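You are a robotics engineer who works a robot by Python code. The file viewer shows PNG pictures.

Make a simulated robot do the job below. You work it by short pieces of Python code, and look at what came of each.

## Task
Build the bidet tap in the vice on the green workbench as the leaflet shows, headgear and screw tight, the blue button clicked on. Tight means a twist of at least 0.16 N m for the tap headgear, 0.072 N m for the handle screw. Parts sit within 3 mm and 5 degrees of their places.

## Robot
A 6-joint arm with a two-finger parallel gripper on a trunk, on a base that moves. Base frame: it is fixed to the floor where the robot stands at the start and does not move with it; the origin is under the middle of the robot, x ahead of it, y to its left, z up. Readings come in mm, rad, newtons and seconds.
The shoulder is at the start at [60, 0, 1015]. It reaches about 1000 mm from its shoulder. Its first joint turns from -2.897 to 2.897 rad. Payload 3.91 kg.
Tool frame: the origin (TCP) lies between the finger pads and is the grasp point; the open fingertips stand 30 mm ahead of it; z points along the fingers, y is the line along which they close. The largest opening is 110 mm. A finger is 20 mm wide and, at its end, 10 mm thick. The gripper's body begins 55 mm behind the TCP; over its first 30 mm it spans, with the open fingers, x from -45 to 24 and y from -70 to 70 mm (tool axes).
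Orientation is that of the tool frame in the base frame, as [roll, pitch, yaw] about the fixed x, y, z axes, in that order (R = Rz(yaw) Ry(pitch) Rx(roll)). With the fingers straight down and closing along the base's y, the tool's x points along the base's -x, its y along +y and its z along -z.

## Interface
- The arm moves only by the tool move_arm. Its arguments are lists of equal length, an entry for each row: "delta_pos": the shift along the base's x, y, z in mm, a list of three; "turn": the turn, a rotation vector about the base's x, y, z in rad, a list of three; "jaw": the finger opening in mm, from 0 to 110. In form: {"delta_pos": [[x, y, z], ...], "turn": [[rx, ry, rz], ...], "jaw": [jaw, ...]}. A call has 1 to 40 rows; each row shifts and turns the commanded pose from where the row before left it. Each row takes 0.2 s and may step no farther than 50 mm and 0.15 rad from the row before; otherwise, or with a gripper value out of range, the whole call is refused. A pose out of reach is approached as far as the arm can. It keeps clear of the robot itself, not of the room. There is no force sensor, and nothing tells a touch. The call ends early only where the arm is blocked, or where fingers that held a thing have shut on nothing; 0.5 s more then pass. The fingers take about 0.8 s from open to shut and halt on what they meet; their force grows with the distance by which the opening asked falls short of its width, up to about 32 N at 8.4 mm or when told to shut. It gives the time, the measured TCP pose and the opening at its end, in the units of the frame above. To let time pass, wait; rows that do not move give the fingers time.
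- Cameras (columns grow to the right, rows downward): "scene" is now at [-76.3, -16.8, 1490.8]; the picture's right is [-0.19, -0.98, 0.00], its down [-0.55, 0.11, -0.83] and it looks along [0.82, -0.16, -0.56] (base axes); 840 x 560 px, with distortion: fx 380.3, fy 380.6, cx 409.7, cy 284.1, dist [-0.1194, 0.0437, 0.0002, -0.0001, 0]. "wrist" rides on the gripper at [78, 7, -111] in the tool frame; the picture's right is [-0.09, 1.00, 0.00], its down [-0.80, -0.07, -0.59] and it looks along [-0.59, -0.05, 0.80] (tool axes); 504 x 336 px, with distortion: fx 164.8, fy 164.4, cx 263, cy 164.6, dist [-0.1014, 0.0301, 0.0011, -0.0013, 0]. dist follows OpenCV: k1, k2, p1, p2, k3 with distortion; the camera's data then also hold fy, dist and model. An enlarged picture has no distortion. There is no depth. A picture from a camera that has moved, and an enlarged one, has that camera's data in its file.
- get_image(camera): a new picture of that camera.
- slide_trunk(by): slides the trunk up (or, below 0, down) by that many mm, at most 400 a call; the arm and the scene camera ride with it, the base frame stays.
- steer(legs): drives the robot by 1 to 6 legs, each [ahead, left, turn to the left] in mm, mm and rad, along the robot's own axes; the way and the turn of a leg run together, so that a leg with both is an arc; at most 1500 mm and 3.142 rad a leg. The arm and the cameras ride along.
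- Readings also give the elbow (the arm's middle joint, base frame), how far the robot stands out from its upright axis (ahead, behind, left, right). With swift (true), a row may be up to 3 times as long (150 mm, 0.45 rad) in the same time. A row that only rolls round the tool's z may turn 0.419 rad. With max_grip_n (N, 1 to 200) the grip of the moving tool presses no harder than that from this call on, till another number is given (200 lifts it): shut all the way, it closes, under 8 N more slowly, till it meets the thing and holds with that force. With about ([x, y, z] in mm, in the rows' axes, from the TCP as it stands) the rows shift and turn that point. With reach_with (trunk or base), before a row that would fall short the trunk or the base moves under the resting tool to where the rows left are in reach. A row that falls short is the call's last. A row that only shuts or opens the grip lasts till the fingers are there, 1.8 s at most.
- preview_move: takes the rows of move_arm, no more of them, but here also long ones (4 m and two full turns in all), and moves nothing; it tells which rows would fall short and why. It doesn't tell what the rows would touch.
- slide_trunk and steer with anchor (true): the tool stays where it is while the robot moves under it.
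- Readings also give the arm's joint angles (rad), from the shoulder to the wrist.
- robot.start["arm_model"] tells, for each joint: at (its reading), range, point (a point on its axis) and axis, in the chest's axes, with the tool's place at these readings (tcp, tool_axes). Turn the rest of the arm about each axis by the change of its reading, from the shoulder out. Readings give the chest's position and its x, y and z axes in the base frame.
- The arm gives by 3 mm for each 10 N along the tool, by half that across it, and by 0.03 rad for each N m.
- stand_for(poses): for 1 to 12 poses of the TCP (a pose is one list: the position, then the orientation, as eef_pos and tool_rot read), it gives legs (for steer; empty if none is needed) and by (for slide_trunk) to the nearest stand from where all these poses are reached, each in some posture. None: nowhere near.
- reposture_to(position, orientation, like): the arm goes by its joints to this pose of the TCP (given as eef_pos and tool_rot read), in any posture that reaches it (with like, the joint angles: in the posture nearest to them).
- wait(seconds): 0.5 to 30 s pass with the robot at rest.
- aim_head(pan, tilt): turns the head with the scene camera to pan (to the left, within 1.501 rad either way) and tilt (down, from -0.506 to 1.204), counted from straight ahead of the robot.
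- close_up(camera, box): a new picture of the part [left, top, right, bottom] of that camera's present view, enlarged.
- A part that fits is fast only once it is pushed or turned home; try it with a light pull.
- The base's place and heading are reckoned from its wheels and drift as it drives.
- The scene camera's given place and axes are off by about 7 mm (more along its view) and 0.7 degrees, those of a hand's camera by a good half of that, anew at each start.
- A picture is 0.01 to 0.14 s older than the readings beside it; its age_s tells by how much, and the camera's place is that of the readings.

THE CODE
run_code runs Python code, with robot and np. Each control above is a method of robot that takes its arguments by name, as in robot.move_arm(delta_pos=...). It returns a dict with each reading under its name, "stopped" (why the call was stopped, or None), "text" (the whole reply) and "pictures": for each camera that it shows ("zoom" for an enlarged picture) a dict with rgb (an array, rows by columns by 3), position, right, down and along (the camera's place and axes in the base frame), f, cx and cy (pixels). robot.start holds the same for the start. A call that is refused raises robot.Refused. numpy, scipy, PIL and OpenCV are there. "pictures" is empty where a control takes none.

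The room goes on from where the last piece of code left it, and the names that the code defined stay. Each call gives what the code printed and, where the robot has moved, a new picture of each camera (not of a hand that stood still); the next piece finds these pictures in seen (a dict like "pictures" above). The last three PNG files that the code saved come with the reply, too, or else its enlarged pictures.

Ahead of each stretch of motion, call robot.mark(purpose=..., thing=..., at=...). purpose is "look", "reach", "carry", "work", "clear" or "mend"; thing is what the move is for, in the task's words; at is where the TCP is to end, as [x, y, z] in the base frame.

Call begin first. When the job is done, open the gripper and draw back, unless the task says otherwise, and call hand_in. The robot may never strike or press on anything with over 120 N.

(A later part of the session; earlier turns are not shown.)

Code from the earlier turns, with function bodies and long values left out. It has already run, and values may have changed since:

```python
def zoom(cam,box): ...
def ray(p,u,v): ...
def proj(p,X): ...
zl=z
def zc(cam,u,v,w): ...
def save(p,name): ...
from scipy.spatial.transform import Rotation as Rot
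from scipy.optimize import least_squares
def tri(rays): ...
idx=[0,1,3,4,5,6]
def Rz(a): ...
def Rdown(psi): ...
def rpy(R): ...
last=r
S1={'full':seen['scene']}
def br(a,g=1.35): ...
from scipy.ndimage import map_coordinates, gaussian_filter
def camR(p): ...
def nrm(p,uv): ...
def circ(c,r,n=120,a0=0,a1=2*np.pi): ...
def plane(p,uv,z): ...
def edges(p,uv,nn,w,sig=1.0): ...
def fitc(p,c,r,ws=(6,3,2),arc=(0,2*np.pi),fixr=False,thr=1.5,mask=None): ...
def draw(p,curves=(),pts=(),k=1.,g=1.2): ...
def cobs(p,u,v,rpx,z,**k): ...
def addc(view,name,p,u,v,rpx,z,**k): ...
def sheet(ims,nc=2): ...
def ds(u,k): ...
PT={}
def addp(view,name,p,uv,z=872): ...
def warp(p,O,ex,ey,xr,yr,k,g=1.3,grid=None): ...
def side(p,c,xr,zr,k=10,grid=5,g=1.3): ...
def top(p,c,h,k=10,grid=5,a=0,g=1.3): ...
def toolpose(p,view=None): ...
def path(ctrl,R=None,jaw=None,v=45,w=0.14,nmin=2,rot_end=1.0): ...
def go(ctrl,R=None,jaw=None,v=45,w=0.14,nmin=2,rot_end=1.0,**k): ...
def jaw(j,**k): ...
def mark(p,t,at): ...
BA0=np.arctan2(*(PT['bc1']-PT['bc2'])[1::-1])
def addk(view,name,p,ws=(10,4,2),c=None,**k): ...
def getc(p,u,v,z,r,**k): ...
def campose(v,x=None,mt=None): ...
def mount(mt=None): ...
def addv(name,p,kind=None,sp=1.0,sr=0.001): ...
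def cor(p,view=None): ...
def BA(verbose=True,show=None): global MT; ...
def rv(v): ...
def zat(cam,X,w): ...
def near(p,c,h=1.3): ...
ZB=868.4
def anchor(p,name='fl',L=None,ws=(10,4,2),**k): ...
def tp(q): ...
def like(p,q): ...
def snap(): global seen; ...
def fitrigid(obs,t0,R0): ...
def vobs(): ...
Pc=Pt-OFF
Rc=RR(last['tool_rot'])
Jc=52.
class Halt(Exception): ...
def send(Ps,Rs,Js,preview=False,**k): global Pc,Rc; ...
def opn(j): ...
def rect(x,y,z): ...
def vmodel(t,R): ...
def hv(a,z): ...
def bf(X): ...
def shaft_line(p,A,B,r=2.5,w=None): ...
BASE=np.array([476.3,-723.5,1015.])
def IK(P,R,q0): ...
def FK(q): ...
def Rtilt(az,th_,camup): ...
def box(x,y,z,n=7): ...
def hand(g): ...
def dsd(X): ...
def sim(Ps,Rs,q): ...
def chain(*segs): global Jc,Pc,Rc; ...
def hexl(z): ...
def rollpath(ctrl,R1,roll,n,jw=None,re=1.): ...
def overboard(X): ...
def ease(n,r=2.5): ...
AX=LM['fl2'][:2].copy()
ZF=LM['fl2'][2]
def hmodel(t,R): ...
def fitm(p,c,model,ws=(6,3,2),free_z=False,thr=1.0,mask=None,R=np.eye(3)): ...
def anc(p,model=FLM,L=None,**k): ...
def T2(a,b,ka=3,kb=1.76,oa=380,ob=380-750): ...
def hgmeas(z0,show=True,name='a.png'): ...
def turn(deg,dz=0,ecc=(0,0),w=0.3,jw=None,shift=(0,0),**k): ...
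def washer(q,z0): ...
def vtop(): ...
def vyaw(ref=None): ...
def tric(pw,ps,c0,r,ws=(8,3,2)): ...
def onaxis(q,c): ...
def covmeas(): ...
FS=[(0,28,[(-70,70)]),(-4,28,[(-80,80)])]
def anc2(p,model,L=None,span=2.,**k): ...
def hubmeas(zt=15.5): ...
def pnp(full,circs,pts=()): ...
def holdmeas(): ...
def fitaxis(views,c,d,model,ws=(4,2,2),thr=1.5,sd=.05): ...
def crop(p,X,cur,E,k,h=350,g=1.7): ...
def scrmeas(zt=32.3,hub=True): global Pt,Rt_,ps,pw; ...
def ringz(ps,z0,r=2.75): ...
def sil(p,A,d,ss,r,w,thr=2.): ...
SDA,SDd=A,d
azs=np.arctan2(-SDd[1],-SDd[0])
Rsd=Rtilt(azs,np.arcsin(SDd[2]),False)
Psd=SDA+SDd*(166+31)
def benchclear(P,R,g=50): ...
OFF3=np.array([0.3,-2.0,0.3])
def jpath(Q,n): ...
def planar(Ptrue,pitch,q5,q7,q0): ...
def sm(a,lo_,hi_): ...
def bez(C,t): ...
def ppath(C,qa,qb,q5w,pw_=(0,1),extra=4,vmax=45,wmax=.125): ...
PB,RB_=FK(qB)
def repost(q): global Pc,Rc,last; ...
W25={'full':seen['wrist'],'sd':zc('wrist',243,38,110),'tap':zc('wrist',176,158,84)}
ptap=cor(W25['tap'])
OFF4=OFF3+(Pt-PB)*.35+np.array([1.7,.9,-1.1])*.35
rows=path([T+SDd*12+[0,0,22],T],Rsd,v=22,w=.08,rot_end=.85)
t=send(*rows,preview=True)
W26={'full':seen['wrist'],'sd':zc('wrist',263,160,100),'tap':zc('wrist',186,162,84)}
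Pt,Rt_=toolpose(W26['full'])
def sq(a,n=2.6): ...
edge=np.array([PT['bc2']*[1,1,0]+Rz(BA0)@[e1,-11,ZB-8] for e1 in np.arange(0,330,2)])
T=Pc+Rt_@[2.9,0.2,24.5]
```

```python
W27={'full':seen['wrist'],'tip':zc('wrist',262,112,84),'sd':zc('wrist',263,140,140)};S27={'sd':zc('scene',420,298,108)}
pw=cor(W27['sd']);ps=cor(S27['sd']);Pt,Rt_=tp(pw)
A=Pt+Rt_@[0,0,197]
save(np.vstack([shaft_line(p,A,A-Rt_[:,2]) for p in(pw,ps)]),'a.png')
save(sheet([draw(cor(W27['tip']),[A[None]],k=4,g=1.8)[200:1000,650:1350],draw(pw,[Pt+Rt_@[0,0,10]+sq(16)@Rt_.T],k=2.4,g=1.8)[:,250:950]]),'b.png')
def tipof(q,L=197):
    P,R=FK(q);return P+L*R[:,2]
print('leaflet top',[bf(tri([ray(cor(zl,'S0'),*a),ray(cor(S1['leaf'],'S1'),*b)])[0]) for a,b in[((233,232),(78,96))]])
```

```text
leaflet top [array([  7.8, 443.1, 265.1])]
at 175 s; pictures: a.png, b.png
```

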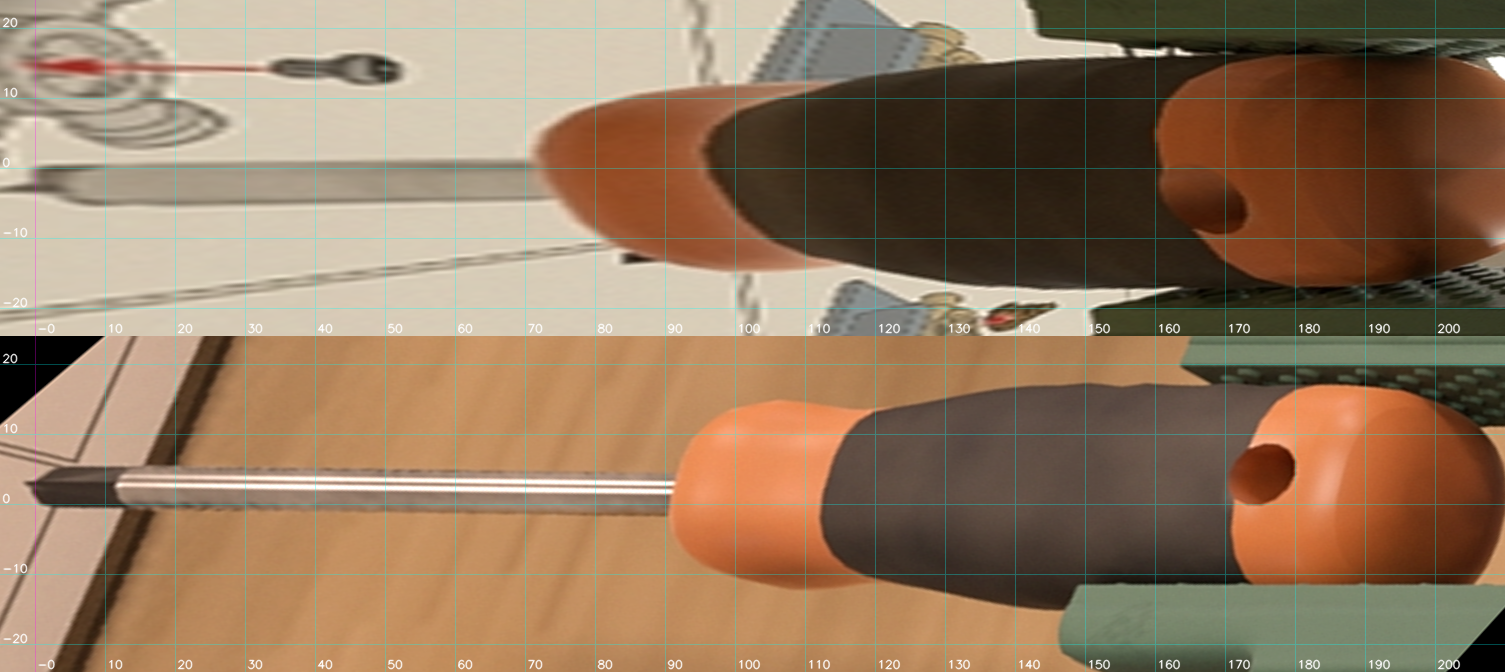

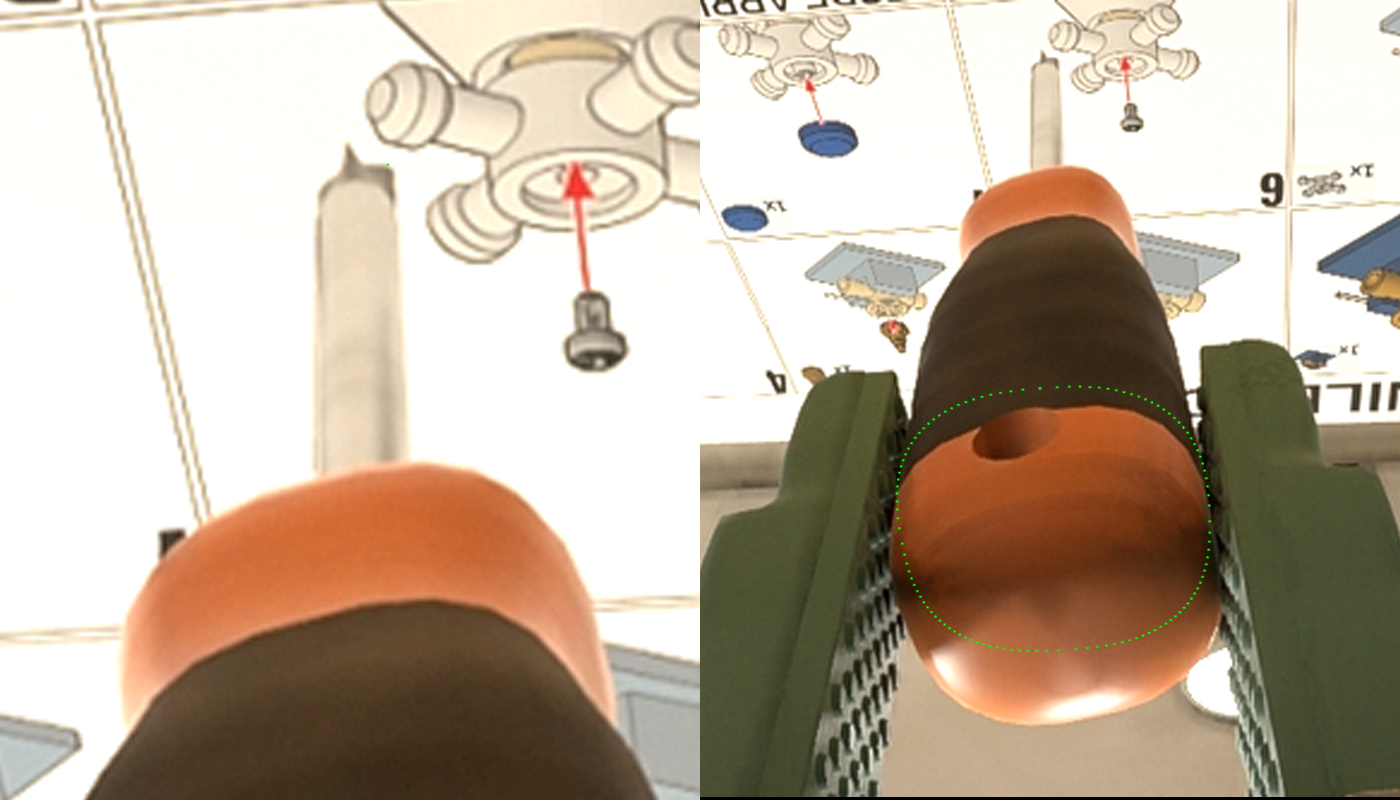

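```python
q0=np.array(last['joint angles'])
qH,e=IK(np.r_[AX,ZF+70+197+10],Rdown(np.radians(-120)),[-1.32,.8,0,.5,0,1.8,0]);print(qH.round(2),e)
def report(qs):
    for q in qs:
        t=bf(tipof(q));P,R=FK(q);print(t,'leaf',round((300+.555*t[2]-t[1])*.87),'tap',round(np.linalg.norm(tipof(q)[:2]-AX)),'tcp h',round(P[2]-ZB),q[idx].round(2))
qB2=np.array([-1.62,0.14,0,2.1,0.03,-0.55,-0.1]);qA2=np.array([-1.42,0.36,0,1.05,0,1.35,-1.2])
report([q0,qB2]);print();report([qB2+(qA2-qB2)*t for t in np.linspace(0,1,9)])
print();qB3=np.array([-1.66,0.38,0,2.12,0.1,-0.95,-0.1]);report([qB3+(qA2-qB3)*t for t in np.linspace(0,1,9)])
```

```text
[-1.32  0.78  0.    0.42 -0.    1.95 -0.05] 3.013096787197587e-13
[178.1 222.8  91.6] leaf 111 tap 176 tcp h 115 [-1.74  0.71  2.29  0.23 -1.32 -0.03]
[169.4 251.  268.2] leaf 172 tap 195 tcp h 291 [-1.62  0.14  2.1   0.03 -0.55 -0.1 ]

[169.4 251.  268.2] leaf 172 tap 195 tcp h 291 [-1.62  0.14  2.1   0.03 -0.55 -0.1 ]
[182.7 277.7 242.5] leaf 136 tap 196 tcp h 292 [-1.6   0.17  1.97  0.03 -0.31 -0.24]
[197.6 294.1 220.9] leaf 112 tap 194 tcp h 295 [-1.57  0.2   1.84  0.02 -0.08 -0.38]
[213.7 300.2 203.9] leaf 98 tap 186 tcp h 302 [-1.54  0.22  1.71  0.02  0.16 -0.51]
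[230.2 296.1 192. ] leaf 96 tap 171 tcp h 312 [-1.52  0.25  1.58  0.02  0.4  -0.65]
[246.5 282.2 185.6] leaf 105 tap 150 tcp h 325 [-1.5   0.28  1.44  0.01  0.64 -0.79]
[261.8 259.  185.1] leaf 125 tap 123 tcp h 342 [-1.47  0.3   1.31  0.01  0.88 -0.92]
[275.4 227.2 190.7] leaf 155 tap 91 tcp h 362 [-1.44  0.33  1.18  0.    1.11 -1.06]
[286.7 187.6 202.6] leaf 196 tap 62 tcp h 385 [-1.42  0.36  1.05  0.    1.35 -1.2 ]

[167.1 278.5 250.4] leaf 140 tap 209 tcp h 247 [-1.66  0.38  2.12  0.1  -0.95 -0.1 ]
[175.2 315.3 217.1] leaf 92 tap 224 tcp h 243 [-1.63  0.38  1.99  0.09 -0.66 -0.24]
[186.1 338.8 190.6] leaf 58 tap 233 tcp h 245 [-1.6   0.38  1.85  0.08 -0.38 -0.38]
[200.  348.4 171.5] leaf 41 tap 230 tcp h 254 [-1.57  0.37  1.72  0.06 -0.09 -0.51]
[216.5 343.7 160.5] leaf 39 tap 217 tcp h 269 [-1.54  0.37  1.58  0.05  0.2  -0.65]
[234.8 324.8 157.9] leaf 55 tap 191 tcp h 290 [-1.51  0.37  1.45  0.04  0.49 -0.79]
[253.7 291.9 164.1] leaf 86 tap 153 tcp h 317 [-1.48  0.36  1.32  0.02  0.77 -0.92]
[271.6 245.8 179. ] leaf 134 tap 106 tcp h 349 [-1.45  0.36  1.18  0.01  1.06 -1.06]
[286.7 187.6 202.6] leaf 196 tap 62 tcp h 385 [-1.42  0.36  1.05  0.    1.35 -1.2 ]
at 175 s; pictures: none, as the robot has not moved
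```

```python
BASE[2]=1015+105
qH,e=IK(np.r_[AX,ZF+70+197+10],Rdown(np.radians(-120)),[-1.32,.8,0,.5,0,1.8,0]);print(qH.round(2),e)
for qA2 in([-1.42,0.3,0,1.35,0,1.25,-1.8],[-1.40,0.25,0,1.42,0,1.45,-2.2]):
    qA2=np.array(qA2);print();report([q0+(qA2-q0)*t for t in np.linspace(0,1,12)])
```

```text
[-1.32  0.76  0.    0.75 -0.    1.63 -0.05] 1.715741412998709e-13

[178.1 222.8 196.6] leaf 162 tap 176 tcp h 220 [-1.74  0.71  2.29  0.23 -1.32 -0.03]
[178.5 246.8 162.6] leaf 125 tap 184 tcp h 208 [-1.71  0.68  2.21  0.21 -1.09 -0.19]
[178.7 265.2 135.5] leaf 96 tap 193 tcp h 201 [-1.68  0.64  2.12  0.19 -0.85 -0.35]
[179.8 277.5 115.6] leaf 75 tap 198 tcp h 201 [-1.65  0.6   2.04  0.17 -0.62 -0.51]
[182.8 283.1 103. ] leaf 64 tap 199 tcp h 208 [-1.62  0.56  1.95  0.14 -0.38 -0.67]
[188.6 281.4  97.7] leaf 63 tap 193 tcp h 220 [-1.59  0.53  1.86  0.12 -0.15 -0.84]
[197.5 272.   99.4] leaf 72 tap 180 tcp h 237 [-1.56  0.49  1.78  0.1   0.08 -1.  ]
[209.4 254.5 108.2] leaf 92 tap 161 tcp h 261 [-1.53  0.45  1.69  0.08  0.32 -1.16]
[223.9 228.8 123.8] leaf 122 tap 136 tcp h 289 [-1.51  0.41  1.61  0.06  0.55 -1.32]
[240.1 194.6 146. ] leaf 162 tap 109 tcp h 322 [-1.48  0.38  1.52  0.04  0.78 -1.48]
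[256.7 152.1 174.6] leaf 213 tap 92 tcp h 359 [-1.45  0.34  1.44  0.02  1.02 -1.64]
[272.1 101.6 209.2] leaf 274 tap 101 tcp h 400 [-1.42  0.3   1.35  0.    1.25 -1.8 ]

[178.1 222.8 196.6] leaf 162 tap 176 tcp h 220 [-1.74  0.71  2.29  0.23 -1.32 -0.03]
[179.5 242.4 155.8] leaf 125 tap 182 tcp h 205 [-1.7   0.67  2.21  0.21 -1.07 -0.23]
[180.2 254.7 122.2] leaf 98 tap 186 tcp h 195 [-1.67  0.63  2.13  0.19 -0.82 -0.43]
[181.6 259.1  96.4] leaf 82 tap 187 tcp h 193 [-1.64  0.59  2.05  0.17 -0.56 -0.62]
[184.6 255.2  78.8] leaf 77 tap 183 tcp h 196 [-1.61  0.55  1.97  0.14 -0.31 -0.82]
[190.2 242.8  69.5] leaf 83 tap 172 tcp h 206 [-1.58  0.5   1.9   0.12 -0.06 -1.02]
[198.7 221.6  68.9] leaf 101 tap 156 tcp h 223 [-1.55  0.46  1.82  0.1   0.19 -1.21]
[209.9 191.7  76.8] leaf 131 tap 138 tcp h 245 [-1.52  0.42  1.74  0.08  0.44 -1.41]
[223.1 153.1  93.4] leaf 173 tap 125 tcp h 274 [-1.49  0.38  1.66  0.06  0.69 -1.61]
[237.2 106.3 118.6] leaf 226 tap 127 tcp h 308 [-1.46  0.33  1.58  0.04  0.95 -1.81]
[250.7  51.6 152.2] leaf 290 tap 153 tcp h 347 [-1.43  0.29  1.5   0.02  1.2  -2.  ]
[261.6 -10.1 193.8] leaf 363 tap 200 tcp h 391 [-1.4   0.25  1.42  0.    1.45 -2.2 ]
at 175 s; pictures: none, as the robot has not moved
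```

```python
qA2=np.array([-1.42,0.33,0,1.29,0,1.25,-2.1])
mark('carry','screwdriver',np.r_[AX,ZF+70+197])
last=robot.slide_trunk(by=105);print(last['text']);Pc=Pc+[0,0,105]
if last['stopped'] or abs(last['chest position'][2]-1120)>6: raise Halt('trunk')
repost(qA2)
T=np.r_[AX,ZF+70+197+14]-OFF4+[0,-2,0]
rows=path([np.r_[Pc[:2]*.4+T[:2]*.6,T[2]+45],np.r_[T[:2],T[2]+35],T],Rdown(np.radians(4.5)),v=28,w=.07,rot_end=.85)
print([bf(P+OFF4+197*R[:,2]).tolist() for P,R in zip(rows[0],rows[1])]);t=send(*rows,preview=True);print(t)
if 'every' in t: send(*rows)
```

```text
time_s: 176.7
eef_pos: [706.1, -338.5, 1086.7]
tool_rot: [-3.129, 1.449, -1.936]
finger_gap: 32.7
joint angles: [-1.737, 0.719, 0.0, 2.292, 0.225, -1.325, -0.03]
elbow: [569.5, -501.1, 1477.5]
trunk travel left (down, up): [-535.0, 5.0]
robot x, y, heading: [476.3, -722.7, -0.323]
stands out: [280.0, 280.0, 473.0, 280.0]
chest position: [476.4, -724.8, 1119.7]
chest axes: [[0.9481, -0.318, 0.0006], [0.318, 0.9481, -0.0014], [-0.0001, 0.0016, 1.0]]
head pan, tilt: [1.121, 0.75]
Traceback (most recent call last):
  File "code108", line 5, in <module>
    repost(qA2)
    ~~~~~~^^^^^
  File "code101", line 6, in repost
    last=robot.reposture_to(position=P.tolist(),orientation=rpy(R).tolist(),like=[float(a) for a in q])
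Refused: it found no way there; nothing moved
at 177 s; pictures: scene, wrist
```

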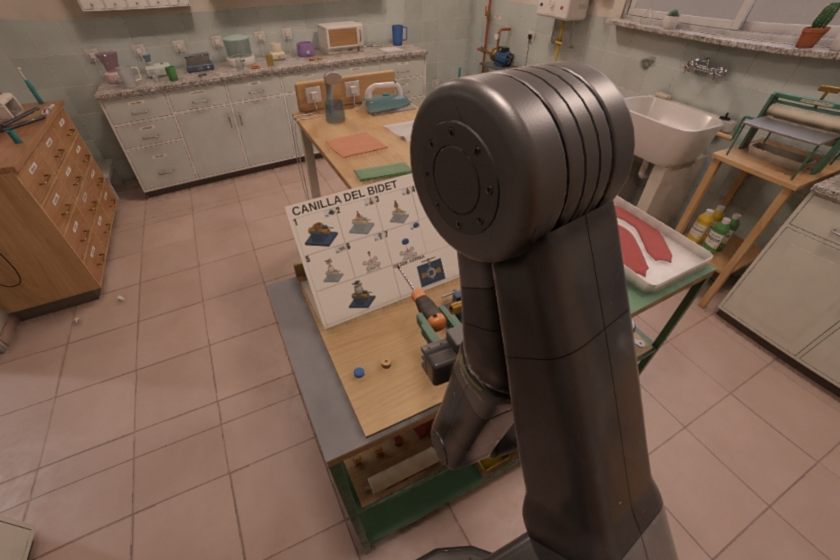

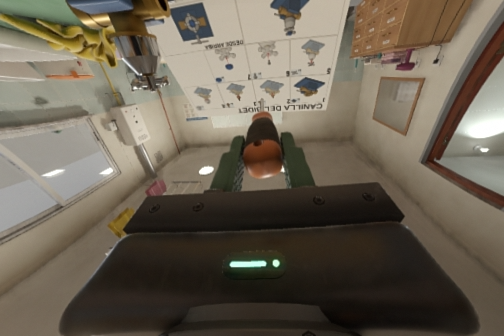

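```python
q0=np.array(last['joint angles'])
qA2=np.array([-1.53,0.33,0,1.62,0.0,0.55,-0.6]);report([q0+(qA2-q0)*t for t in np.linspace(0,1,9)])
try: repost(qA2)
except robot.Refused as e_: print(e_)
```

```text
[176.2 223.1 196. ] leaf 162 tap 178 tcp h 219 [-1.74  0.72  2.29  0.22 -1.32 -0.03]
[172.3 248.1 168.1] leaf 126 tap 191 tcp h 211 [-1.71  0.67  2.21  0.2  -1.09 -0.1 ]
[168.7 267.8 147.8] leaf 99 tap 203 tcp h 210 [-1.69  0.62  2.12  0.17 -0.86 -0.17]
[167.2 281.4 134.8] leaf 81 tap 211 tcp h 216 [-1.66  0.57  2.04  0.14 -0.62 -0.24]
[169.2 288.1 129.2] leaf 73 tap 213 tcp h 228 [-1.63  0.52  1.96  0.11 -0.39 -0.31]
[175.5 287.3 130.5] leaf 74 tap 207 tcp h 246 [-1.61  0.48  1.87  0.08 -0.15 -0.39]
[186.7 278.2 138.5] leaf 86 tap 193 tcp h 269 [-1.58  0.43  1.79  0.06  0.08 -0.46]
[202.4 260.3 153. ] leaf 108 tap 170 tcp h 298 [-1.56  0.38  1.7   0.03  0.32 -0.53]
[221.8 233.3 173.6] leaf 142 tap 140 tcp h 331 [-1.53  0.33  1.62  0.    0.55 -0.6 ]
time_s: 179.7
eef_pos: [782.5, -271.4, 1198.4]
tool_rot: [-2.744, 0.516, -1.226]
finger_gap: 32.5
joint angles: [-1.529, 0.328, 0.0, 1.618, 0.005, 0.553, -0.607]
elbow: [565.4, -661.3, 1543.7]
trunk travel left (down, up): [-535.0, 5.0]
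robot x, y, heading: [476.3, -722.7, -0.323]
stands out: [280.0, 280.0, 564.0, 280.0]
chest position: [476.6, -725.0, 1119.6]
chest axes: [[0.9481, -0.318, 0.0004], [0.318, 0.9481, -0.0013], [0.0001, 0.0014, 1.0]]
head pan, tilt: [1.121, 0.75]
eef-target [-0.  -0.4 -1.3] [-2.  1.  3.]
at 180 s; pictures: scene, wrist
```

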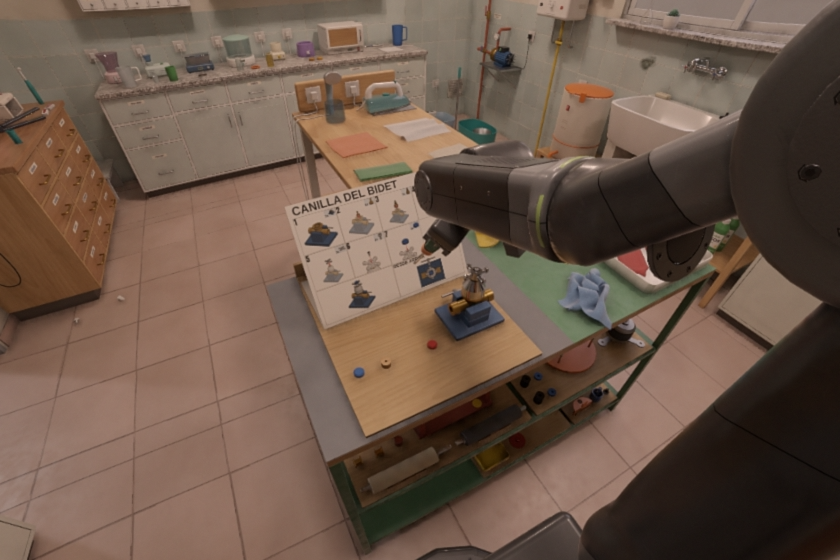

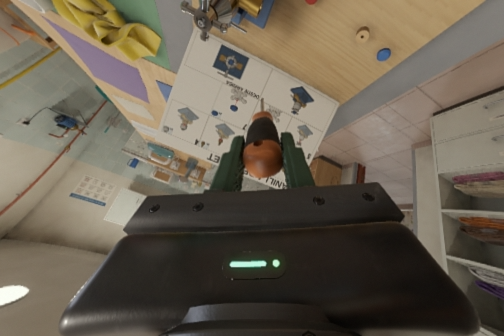

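```python
OFF5=np.array([0.3,-2.2,0.])
TIP=np.array([0,-2.5,197.])
def tippath(C,R1,n,re=.9):
    u=ease(n);rvv=Rot.from_matrix(R1@Rc.T).as_rotvec();Rs=[rv(rvv*min(1,a/re))@Rc for a in u]
    return [bez([Pc+Rc@TIP]+C,a)-R@TIP for a,R in zip(u,Rs)],Rs,[Jc]*n
E_=np.r_[AX,ZF+70+12]-OFF5
rows=tippath([Pc+Rc@TIP+[30,-35,35],E_+[0,0,40],E_],Rdown(np.radians(4.5)),16,1)
print([bf(P+OFF5+R@TIP).tolist() for P,R in zip(rows[0],rows[1])]);print(sim(rows[0],rows[1],last['joint angles'])[::3]);t=send(*rows,preview=True);print(t)
if 'every' in t: send(*rows)
```

```text
[[225.7, 233.0, 175.7], [231.3, 229.7, 180.0], [241.6, 223.8, 186.3], [252.7, 217.6, 191.6], [264.4, 211.4, 195.8], [276.4, 205.1, 198.9], [288.3, 199.0, 200.8], [299.9, 193.2, 201.5], [310.9, 187.7, 200.9], [321.0, 182.8, 199.2], [329.8, 178.5, 196.2], [337.0, 175.0, 191.8], [342.4, 172.4, 186.2], [345.7, 170.9, 179.1], [346.5, 170.5, 174.3], [346.5, 170.5, 172.5]]
[[-1.52  0.33  1.6   0.02  0.57 -0.64  0.  ]
 [-1.39  0.37  1.4   0.19  0.87 -1.13  0.  ]
 [-1.3   0.46  1.18  0.22  1.18 -1.51  0.  ]
 [-1.26  0.58  0.97  0.16  1.42 -1.81  0.  ]
 [-1.28  0.69  0.81  0.07  1.58 -2.08  0.  ]
 [-1.32  0.75  0.75 -0.    1.64 -2.22  0.  ]]
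every row is in reach
t=183.4 rows=16 stop=None cmd=[ 924.43 -258.4  1237.93] eef-cmd=[ 0.5 -2.5  0.8] rot_err=[-1.  1. -1.] gap=32.5 q=[-1.318, 0.745, 0.0, 0.757, 0.0, 1.637, -2.227] trunk=[-535.0, 5.0]
at 183 s; pictures: scene, wrist
```

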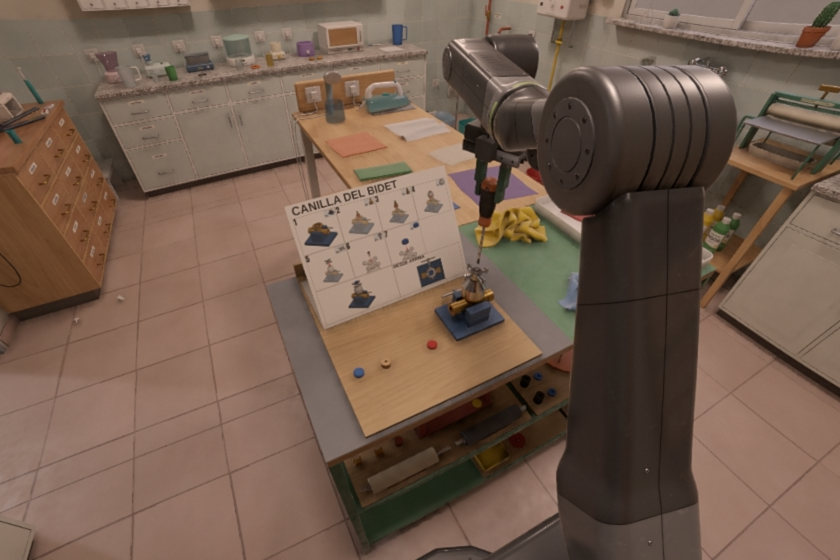

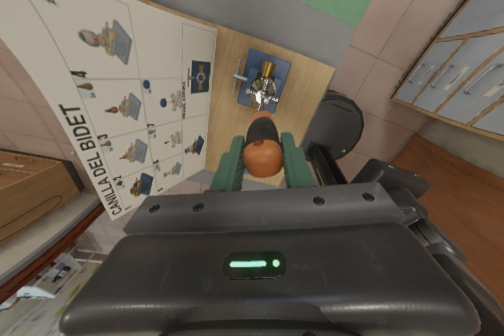

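```python
W28={'full':seen['wrist'],'c':zc('wrist',263,104,84),'sd':zc('wrist',263,140,140)};S28={'c':zc('scene',477,274,84),'sd':zoom('scene',[430,165,540,305])}
pw=anc2(W28['c'],[(0,28,[(-100,100)])],span=3);ps=anc2(S28['c'],FS,span=1)
o=np.r_[AX,ZF];X,ew,es=tric(pw,ps,o+[-.5,-.5,65.3],13.,ws=(4,2,2));print('hub',(X-o).round(2));print(ringz(ps,70))
Pt,Rt_=tp(pw);print('tool-cmd',Pt-Pc)
C0=o+[0,0,76]
save(sheet([crop(pw,C0,[circ(o+[0,0,69.9],2.75,24)],[ew],8,400,1.5),crop(ps,C0,[],[es],6,400,1.7)]),'a.png')
A=Pt+Rt_@TIP
save(np.vstack([warp(p,A,-Rt_[:,2],np.cross(-Rt_[:,2],A-p['position'])/np.linalg.norm(np.cross(-Rt_[:,2],A-p['position'])),(-10,210),(-22,22),7,grid=10,g=1.6) for p in(like(W28['sd'],pw),like(S28['sd'],ps))]),'b.png')
```

```text
anchor [(63, [0.55, 1.69]), (62, [0.55, 1.69]), (62, [0.53, 1.68]), (61, [0.55, 1.69]), (61, [0.54, 1.68])]
anchor [(97, [0.12, 0.15]), (97, [0.12, 0.15]), (96, [0.12, 0.14]), (95, [0.12, 0.15]), (94, [0.12, 0.14])]
r 13.0 13.18 109 103 [0.16, 0.16]
hub [-0.64 -0.33 65.4 ]
((np.float64(70.03), -0.08), 106)
tool-cmd [ 1.06892542 -0.99367274  2.13137491]
at 183 s; pictures: a.png, b.png
```

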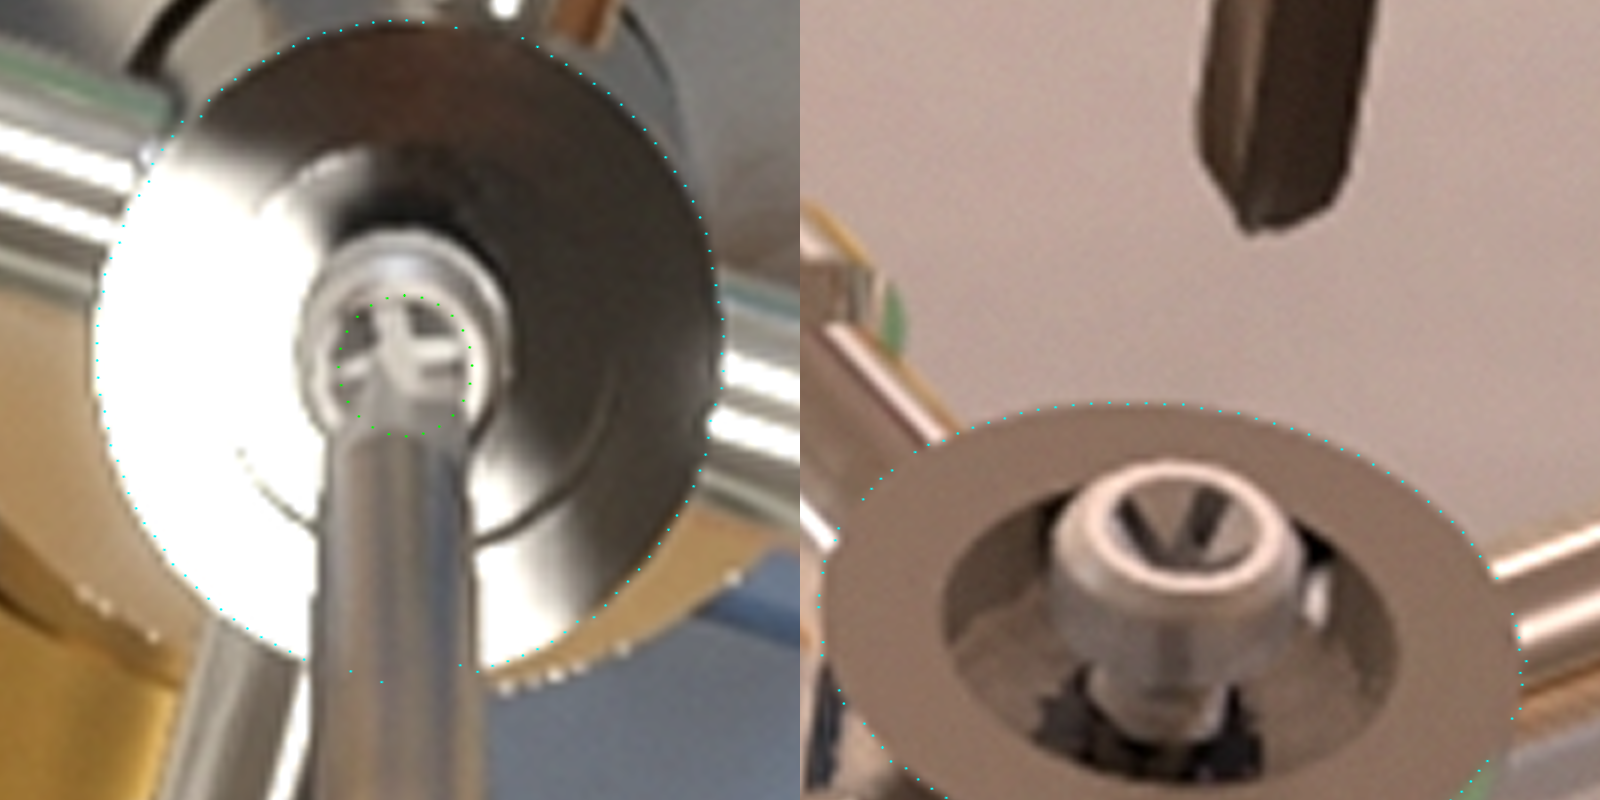

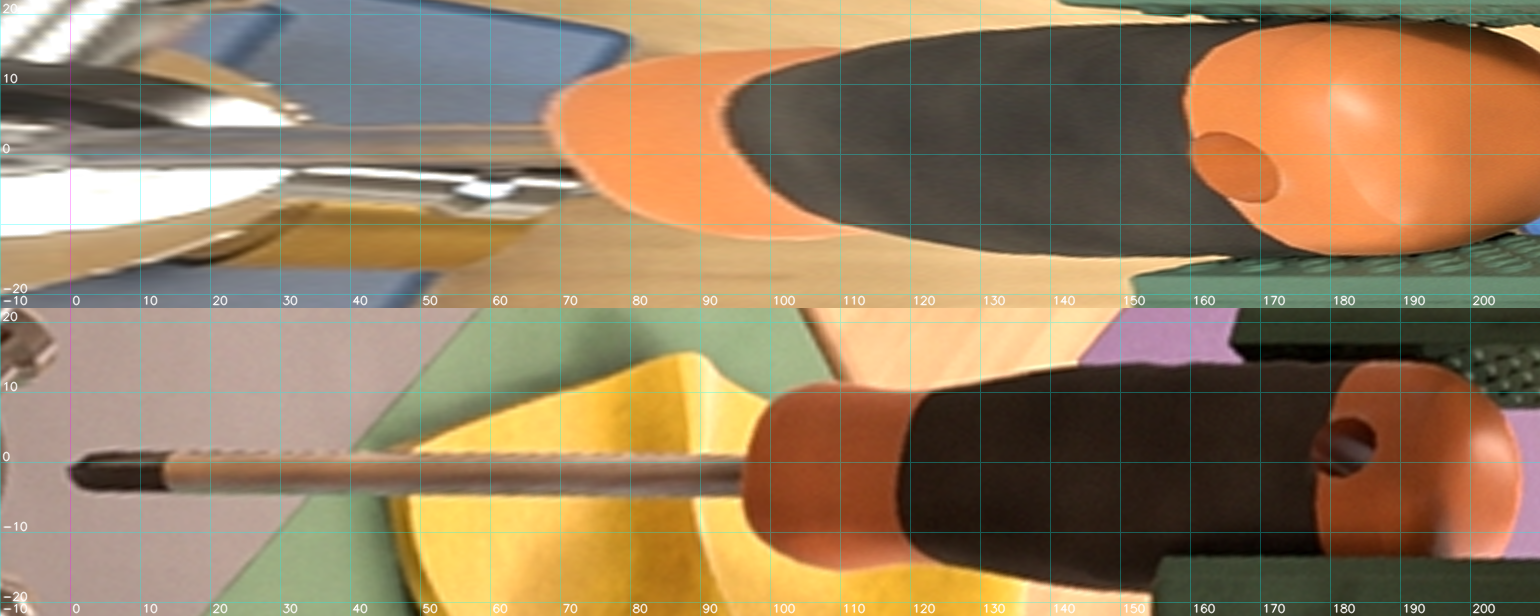

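```python
def uncrop(p,X,k,h,uv):
    u,v=(proj(p,X)[0]*k).astype(int);return ds((uv[0]+u-h,uv[1]+v-h),k)
Xw,res=tri([ray(pw,*uncrop(pw,C0,8,400,(398,420))),ray(ps,*uncrop(ps,C0,6,400,(1274-800,160)))]);print('wing level',Xw-o,res,'in tool',Rt_.T@(Xw-Pt))
M=[];b=[];d=-Rt_[:,2]
for p,L in[(pw,[(np.arange(10,28,1),3,1.5)]),(like(W28['sd'],pw),[(np.arange(140,152,1),16.5,3)]),(ps,[(np.arange(4,13,.5),2.9,2)]),(like(S28['sd'],ps),[(np.arange(104,114,1),13.3,3),(np.arange(140,152,1),16.5,3)])]:
    for ss,r,w in L:
        c_,h_,n=sil(p,A,d,ss,r,w);M.append(np.r_[n,n*ss.mean()/100]);b.append(np.nanmedian(c_));print(ss.mean(),round(b[-1],2),round(np.nanmedian(h_),2))
M=np.array(M);b=np.array(b)
x=least_squares(lambda x:np.r_[(M@x-b)/.12,x[:3]@d*10,x[3:]@d*10,(A+x[:3]-Xw)[:2]/.25,((A+x[:3]+180*(d+x[3:]/100)-Pt)@Rt_[:,1])/.2,x[3:]/1.],np.zeros(6)).x
At=A+x[:3];dt=d+x[3:]/100;dt/=np.linalg.norm(dt)
print('tip rel',At-o,'dir',dt,'tip in tool',Rt_.T@(At-Pt),'axis in tool',-Rt_.T@dt)
```

```text
wing level [ 2.02281637  0.06563573 86.52101511] [0.12, 0.12] in tool [  1.07306817  -1.35117747 194.61027885]
18.5 0.91 3.15
145.5 1.94 16.63
8.25 -1.46 2.9
108.5 -2.1 12.99
145.5 -2.18 16.09
tip rel [ 2.08367516  0.2347746  84.13124794] dir [-0.0019546  -0.00739449  0.99997075] tip in tool [  1.14574059  -1.51616348 197.00000628] axis in tool [ 0.0020784  -0.00765947  0.99996851]
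at 183 s; pictures: none, as the robot has not moved
```

```python
TIP=np.array([1.15,-1.5,197.5])
mark('work','handle screw',Pc+[-2,0,-17])
T=Pc+[-2.0,-0.15,-12];go([np.r_[T[:2],Pc[2]-3],T],v=4);snap()
def tipmeas(zs=70,show=True):
    """tip relative to the tap's axis"""
    global pw,ps,Pt,Rt_
    o=np.r_[AX,ZF];import io,contextlib
    with contextlib.redirect_stdout(io.StringIO()):
        pw=anc2(zc('wrist',263,104,84),[(0,28,[(-100,100)])],span=3);ps=anc2(zc('scene',477,274,84),FS,span=1)
    Pt,Rt_=tp(pw);t=Pt+Rt_@TIP
    c_,h_,n=sil(ps,t,-Rt_[:,2],np.arange(6,13,.5),2.9,2.2);cs=np.nanmedian(c_)
    c2,h2,n2=sil(pw,t,-Rt_[:,2],np.arange(10,28,1.),3,1.5)
    print('tip',(t-o).round(2),'scene lateral resid',round(cs,2),'hw',round(np.nanmedian(h_),2),'wrist resid',round(np.nanmedian(c2),2),'n',len(pw['e']),len(ps['e']))
    t=t+n*cs*.8
    if show: save(sheet([crop(pw,o+[0,0,zs],[t[None]],[],8,400,1.5),crop(ps,o+[0,0,zs],[t[None]],[],6,400,1.7)]),'a.png')
    return t-o
t=tipmeas()
```

```text
t=185.0 rows=6 stop=None cmd=[ 922.43 -258.55 1225.93] eef-cmd=[ 1.9 -3.2 -0. ] rot_err=[-1.  1.  1.] gap=32.5 q=[-1.319, 0.744, 0.0, 0.792, 0.002, 1.604, -2.225] trunk=[-535.0, 5.0]
tip [ 0.16 -0.23 71.67] scene lateral resid 0.17 hw 2.9 wrist resid 0.04 n 62 97
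at 185 s; pictures: scene, wrist, a.png
```

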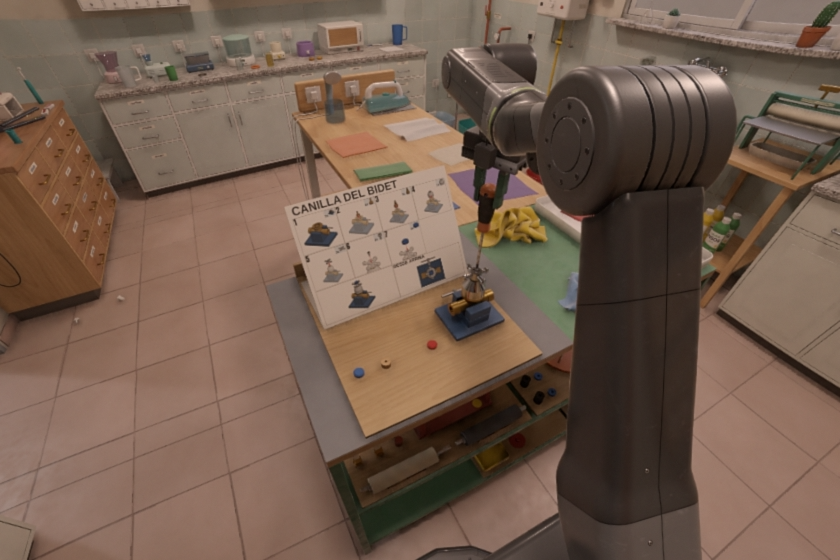

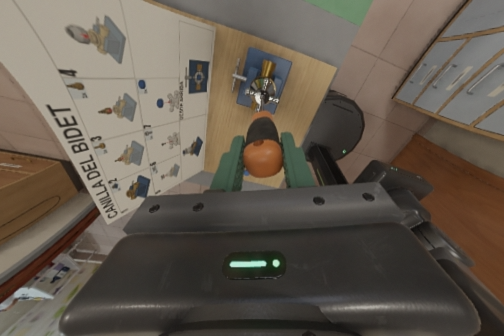

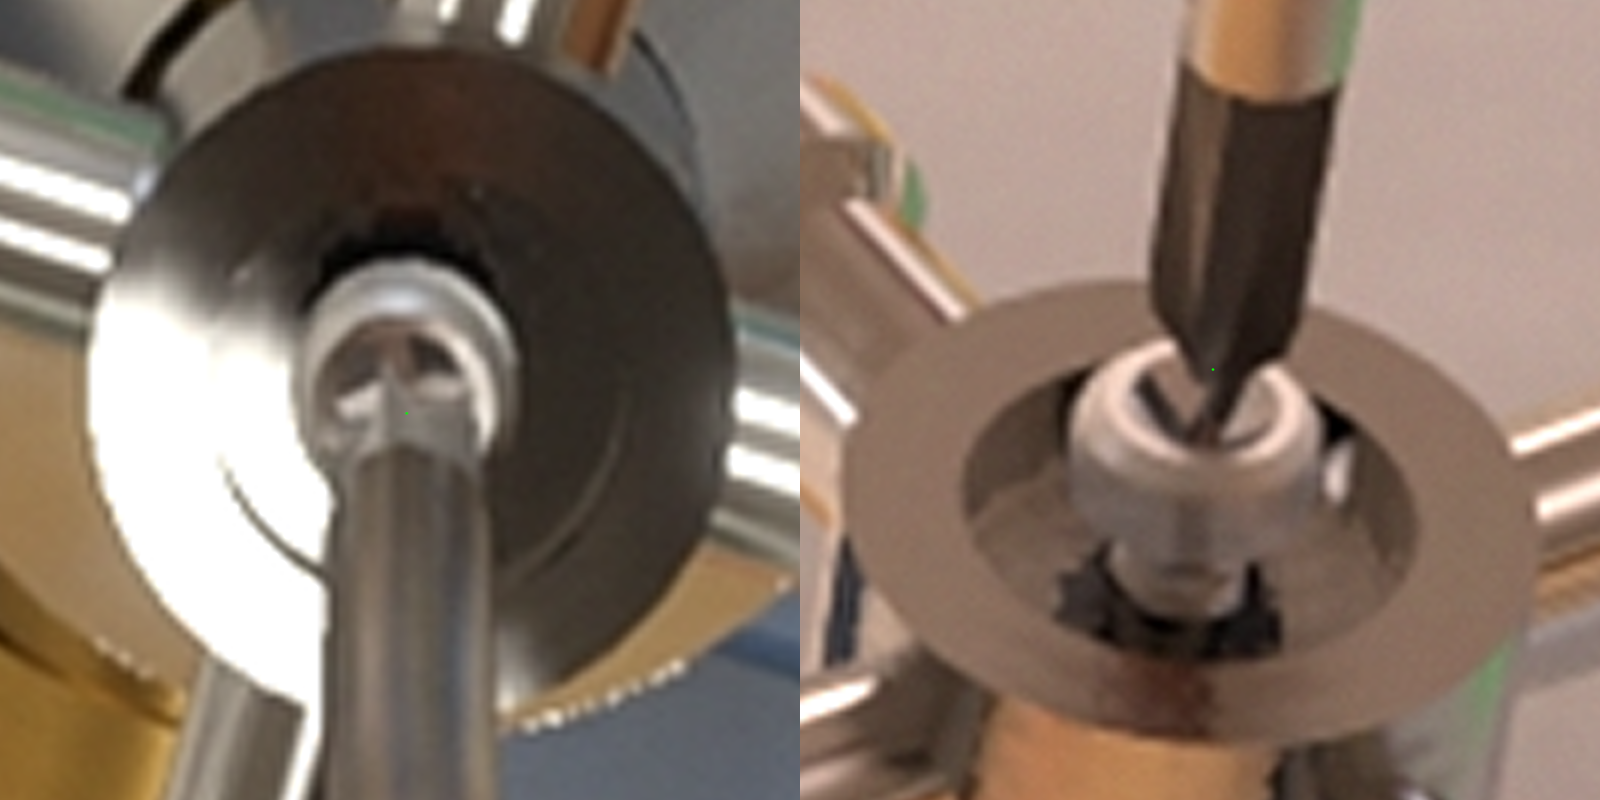

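```python
def tipz(ps):
    im=side(ps,AX,(-1.2,1.2),(ZF+72,ZF+92),20,grid=None,g=1).astype(float).mean((1,2));im=gaussian_filter(im,3)
    g=im[:-1]-im[1:];i=g[:].argmax();return 92-(i+.5)/20
KZ=tipz(ps)-71.67;print(KZ)
go([Pc+[0,0.05,-7.0]],v=2);snap();t=tipmeas();print('tip z',tipz(ps)-KZ)
```

```text
13.054999999999993
t=186.2 rows=6 stop=None cmd=[ 922.43 -258.5  1218.93] eef-cmd=[ 1.1 -2.4  4.1] rot_err=[-1. -1. -1.] gap=32.5 q=[-1.319, 0.745, 0.0, 0.803, 0.0, 1.59, -2.225] trunk=[-535.0, 5.0]
tip [ 0.06 -0.11 67.66] scene lateral resid 0.14 hw 2.93 wrist resid 0.04 n 63 99
tip z 67.12
at 186 s; pictures: scene, wrist, a.png
```

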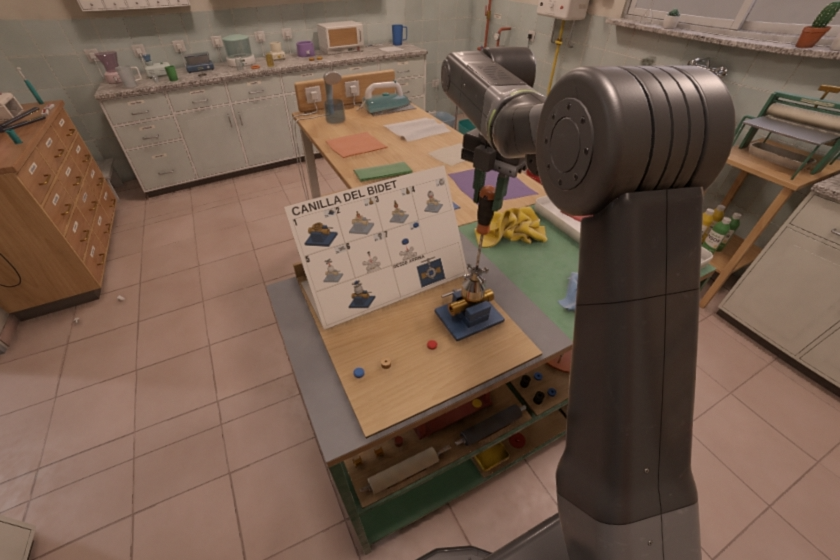

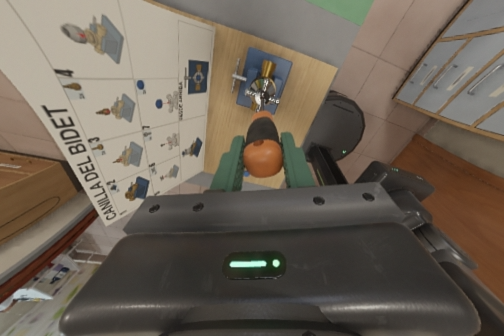

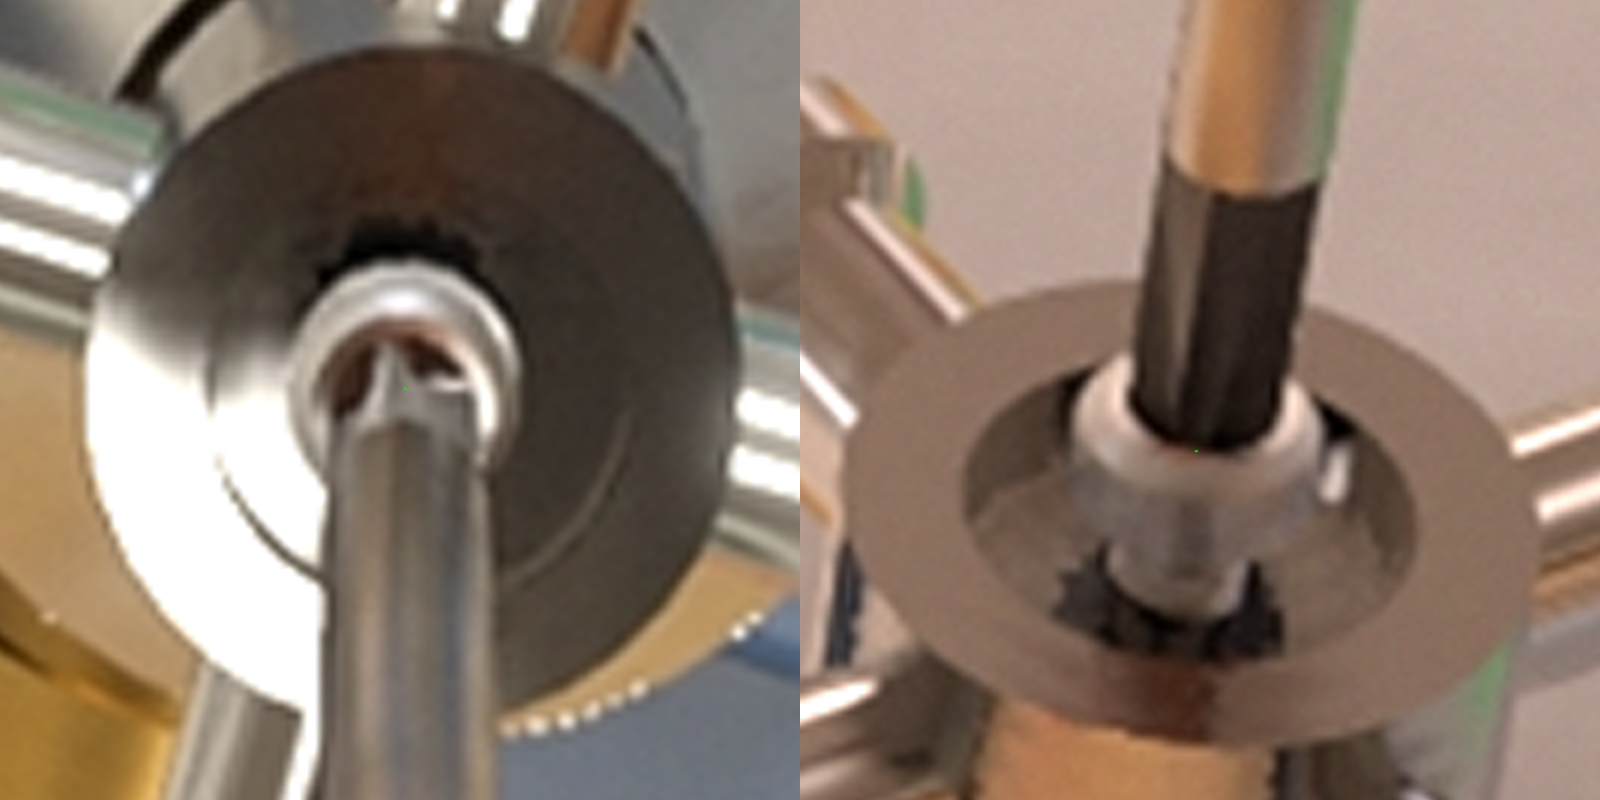

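```python
CT=(Pc+Rc@np.r_[TIP[:2],0])[:2].copy();ZS=Pc[2]
turn(-270,-0.6,TIP[:2],w=.3);snap();t=tipmeas();print('tip z',tipz(ps)-KZ)
```

```text
t=190.2 rows=18 stop=None cmd=[ 925.04 -257.95 1218.33] eef-cmd=[ 0.3 -1.1  3.2] rot_err=[ 2. -3.  1.] gap=32.5 q=[-1.318, 0.752, 0.0, 0.792, -0.003, 1.593, 2.484] trunk=[-535.0, 5.0]
tip [ 0.21  0.09 66.72] scene lateral resid -0.2 hw 2.93 wrist resid 0.72 n 59 97
tip z 66.82000000000001
at 190 s; pictures: scene, wrist, a.png
```

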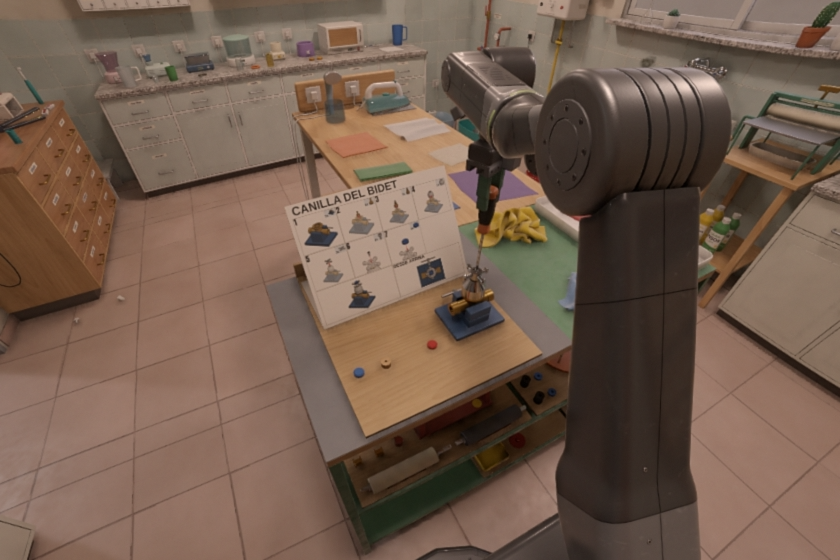

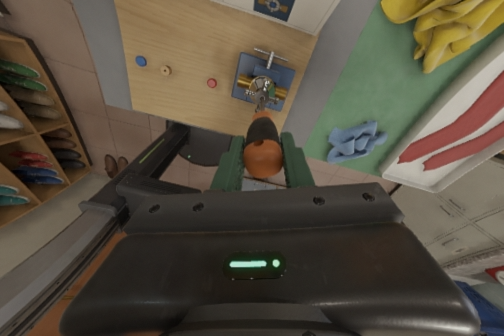

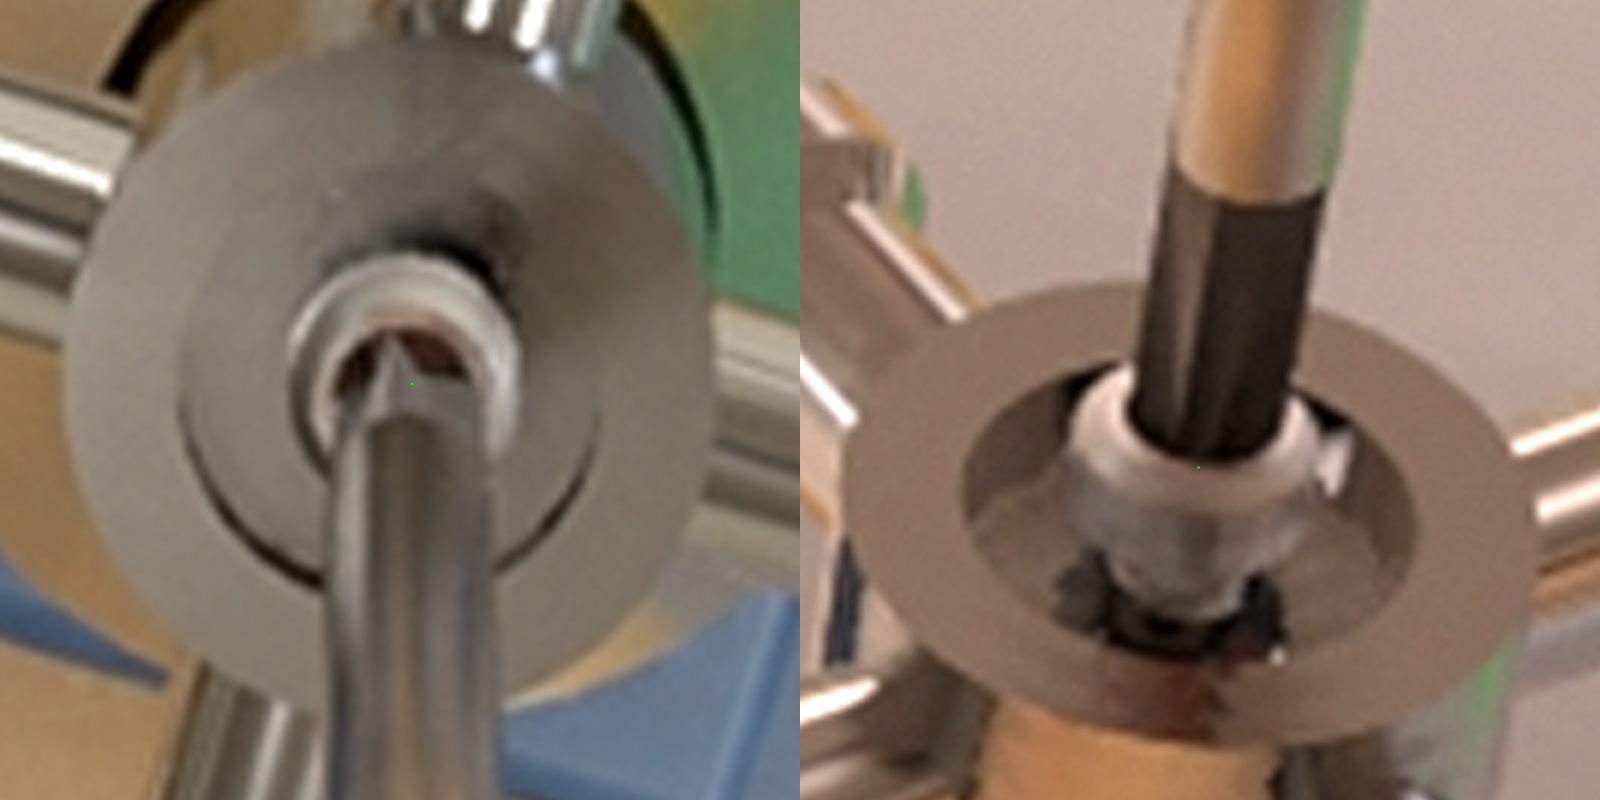

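```python
def helix(seq):
    """seq: (turn deg, dz, rows, xy shift) pieces about the tip, in one call"""
    e=np.r_[TIP[:2],0];C=Pc+Rc@e;R=Rc;Ps=[];Rs=[]
    for deg,dz,n,sh in seq:
        for a in ease(n,min(2,n/2)):
            r=Rz(np.radians(deg)*a)@R;Rs.append(r);Ps.append(C+np.r_[np.array(sh)*min(1,3*a),dz*a]-r@e)
        R=Rs[-1];C=Ps[-1]+R@e
    return send(Ps,Rs,[Jc]*len(Ps))
helix([(0,8,3,(0,0)),(270,0,14,(0,0))]);snap();t=tipmeas();print('tip z',tipz(ps)-KZ)
def headz(ps,z0):
    best=None
    for dz in np.arange(-1,1.1,.25):
        try: c,e=fitm(ps,np.r_[AX,ZF+z0+dz],[(0,2.75,[(-110,110)])],ws=(1.5,1.5),thr=5)
        except Exception: continue
        if best is None or len(e)>best[0]: best=(len(e),c)
    return onaxis(ps,best[1]),best[0]
print(headz(ps,69.4))
```

```text
t=194.2 rows=17 stop=None cmd=[ 922.43 -258.5  1226.33] eef-cmd=[ 1.1 -2.   0.6] rot_err=[ 1. -1. -1.] gap=32.5 q=[-1.319, 0.745, 0.0, 0.789, 0.0, 1.606, -2.224] trunk=[-535.0, 5.0]
tip [ 0.34  0.68 71.75] scene lateral resid -0.19 hw 2.9 wrist resid 0.11 n 62 97
tip z 72.82000000000001
((np.float64(69.48), -0.13), 69)
at 194 s; pictures: scene, wrist, a.png
```

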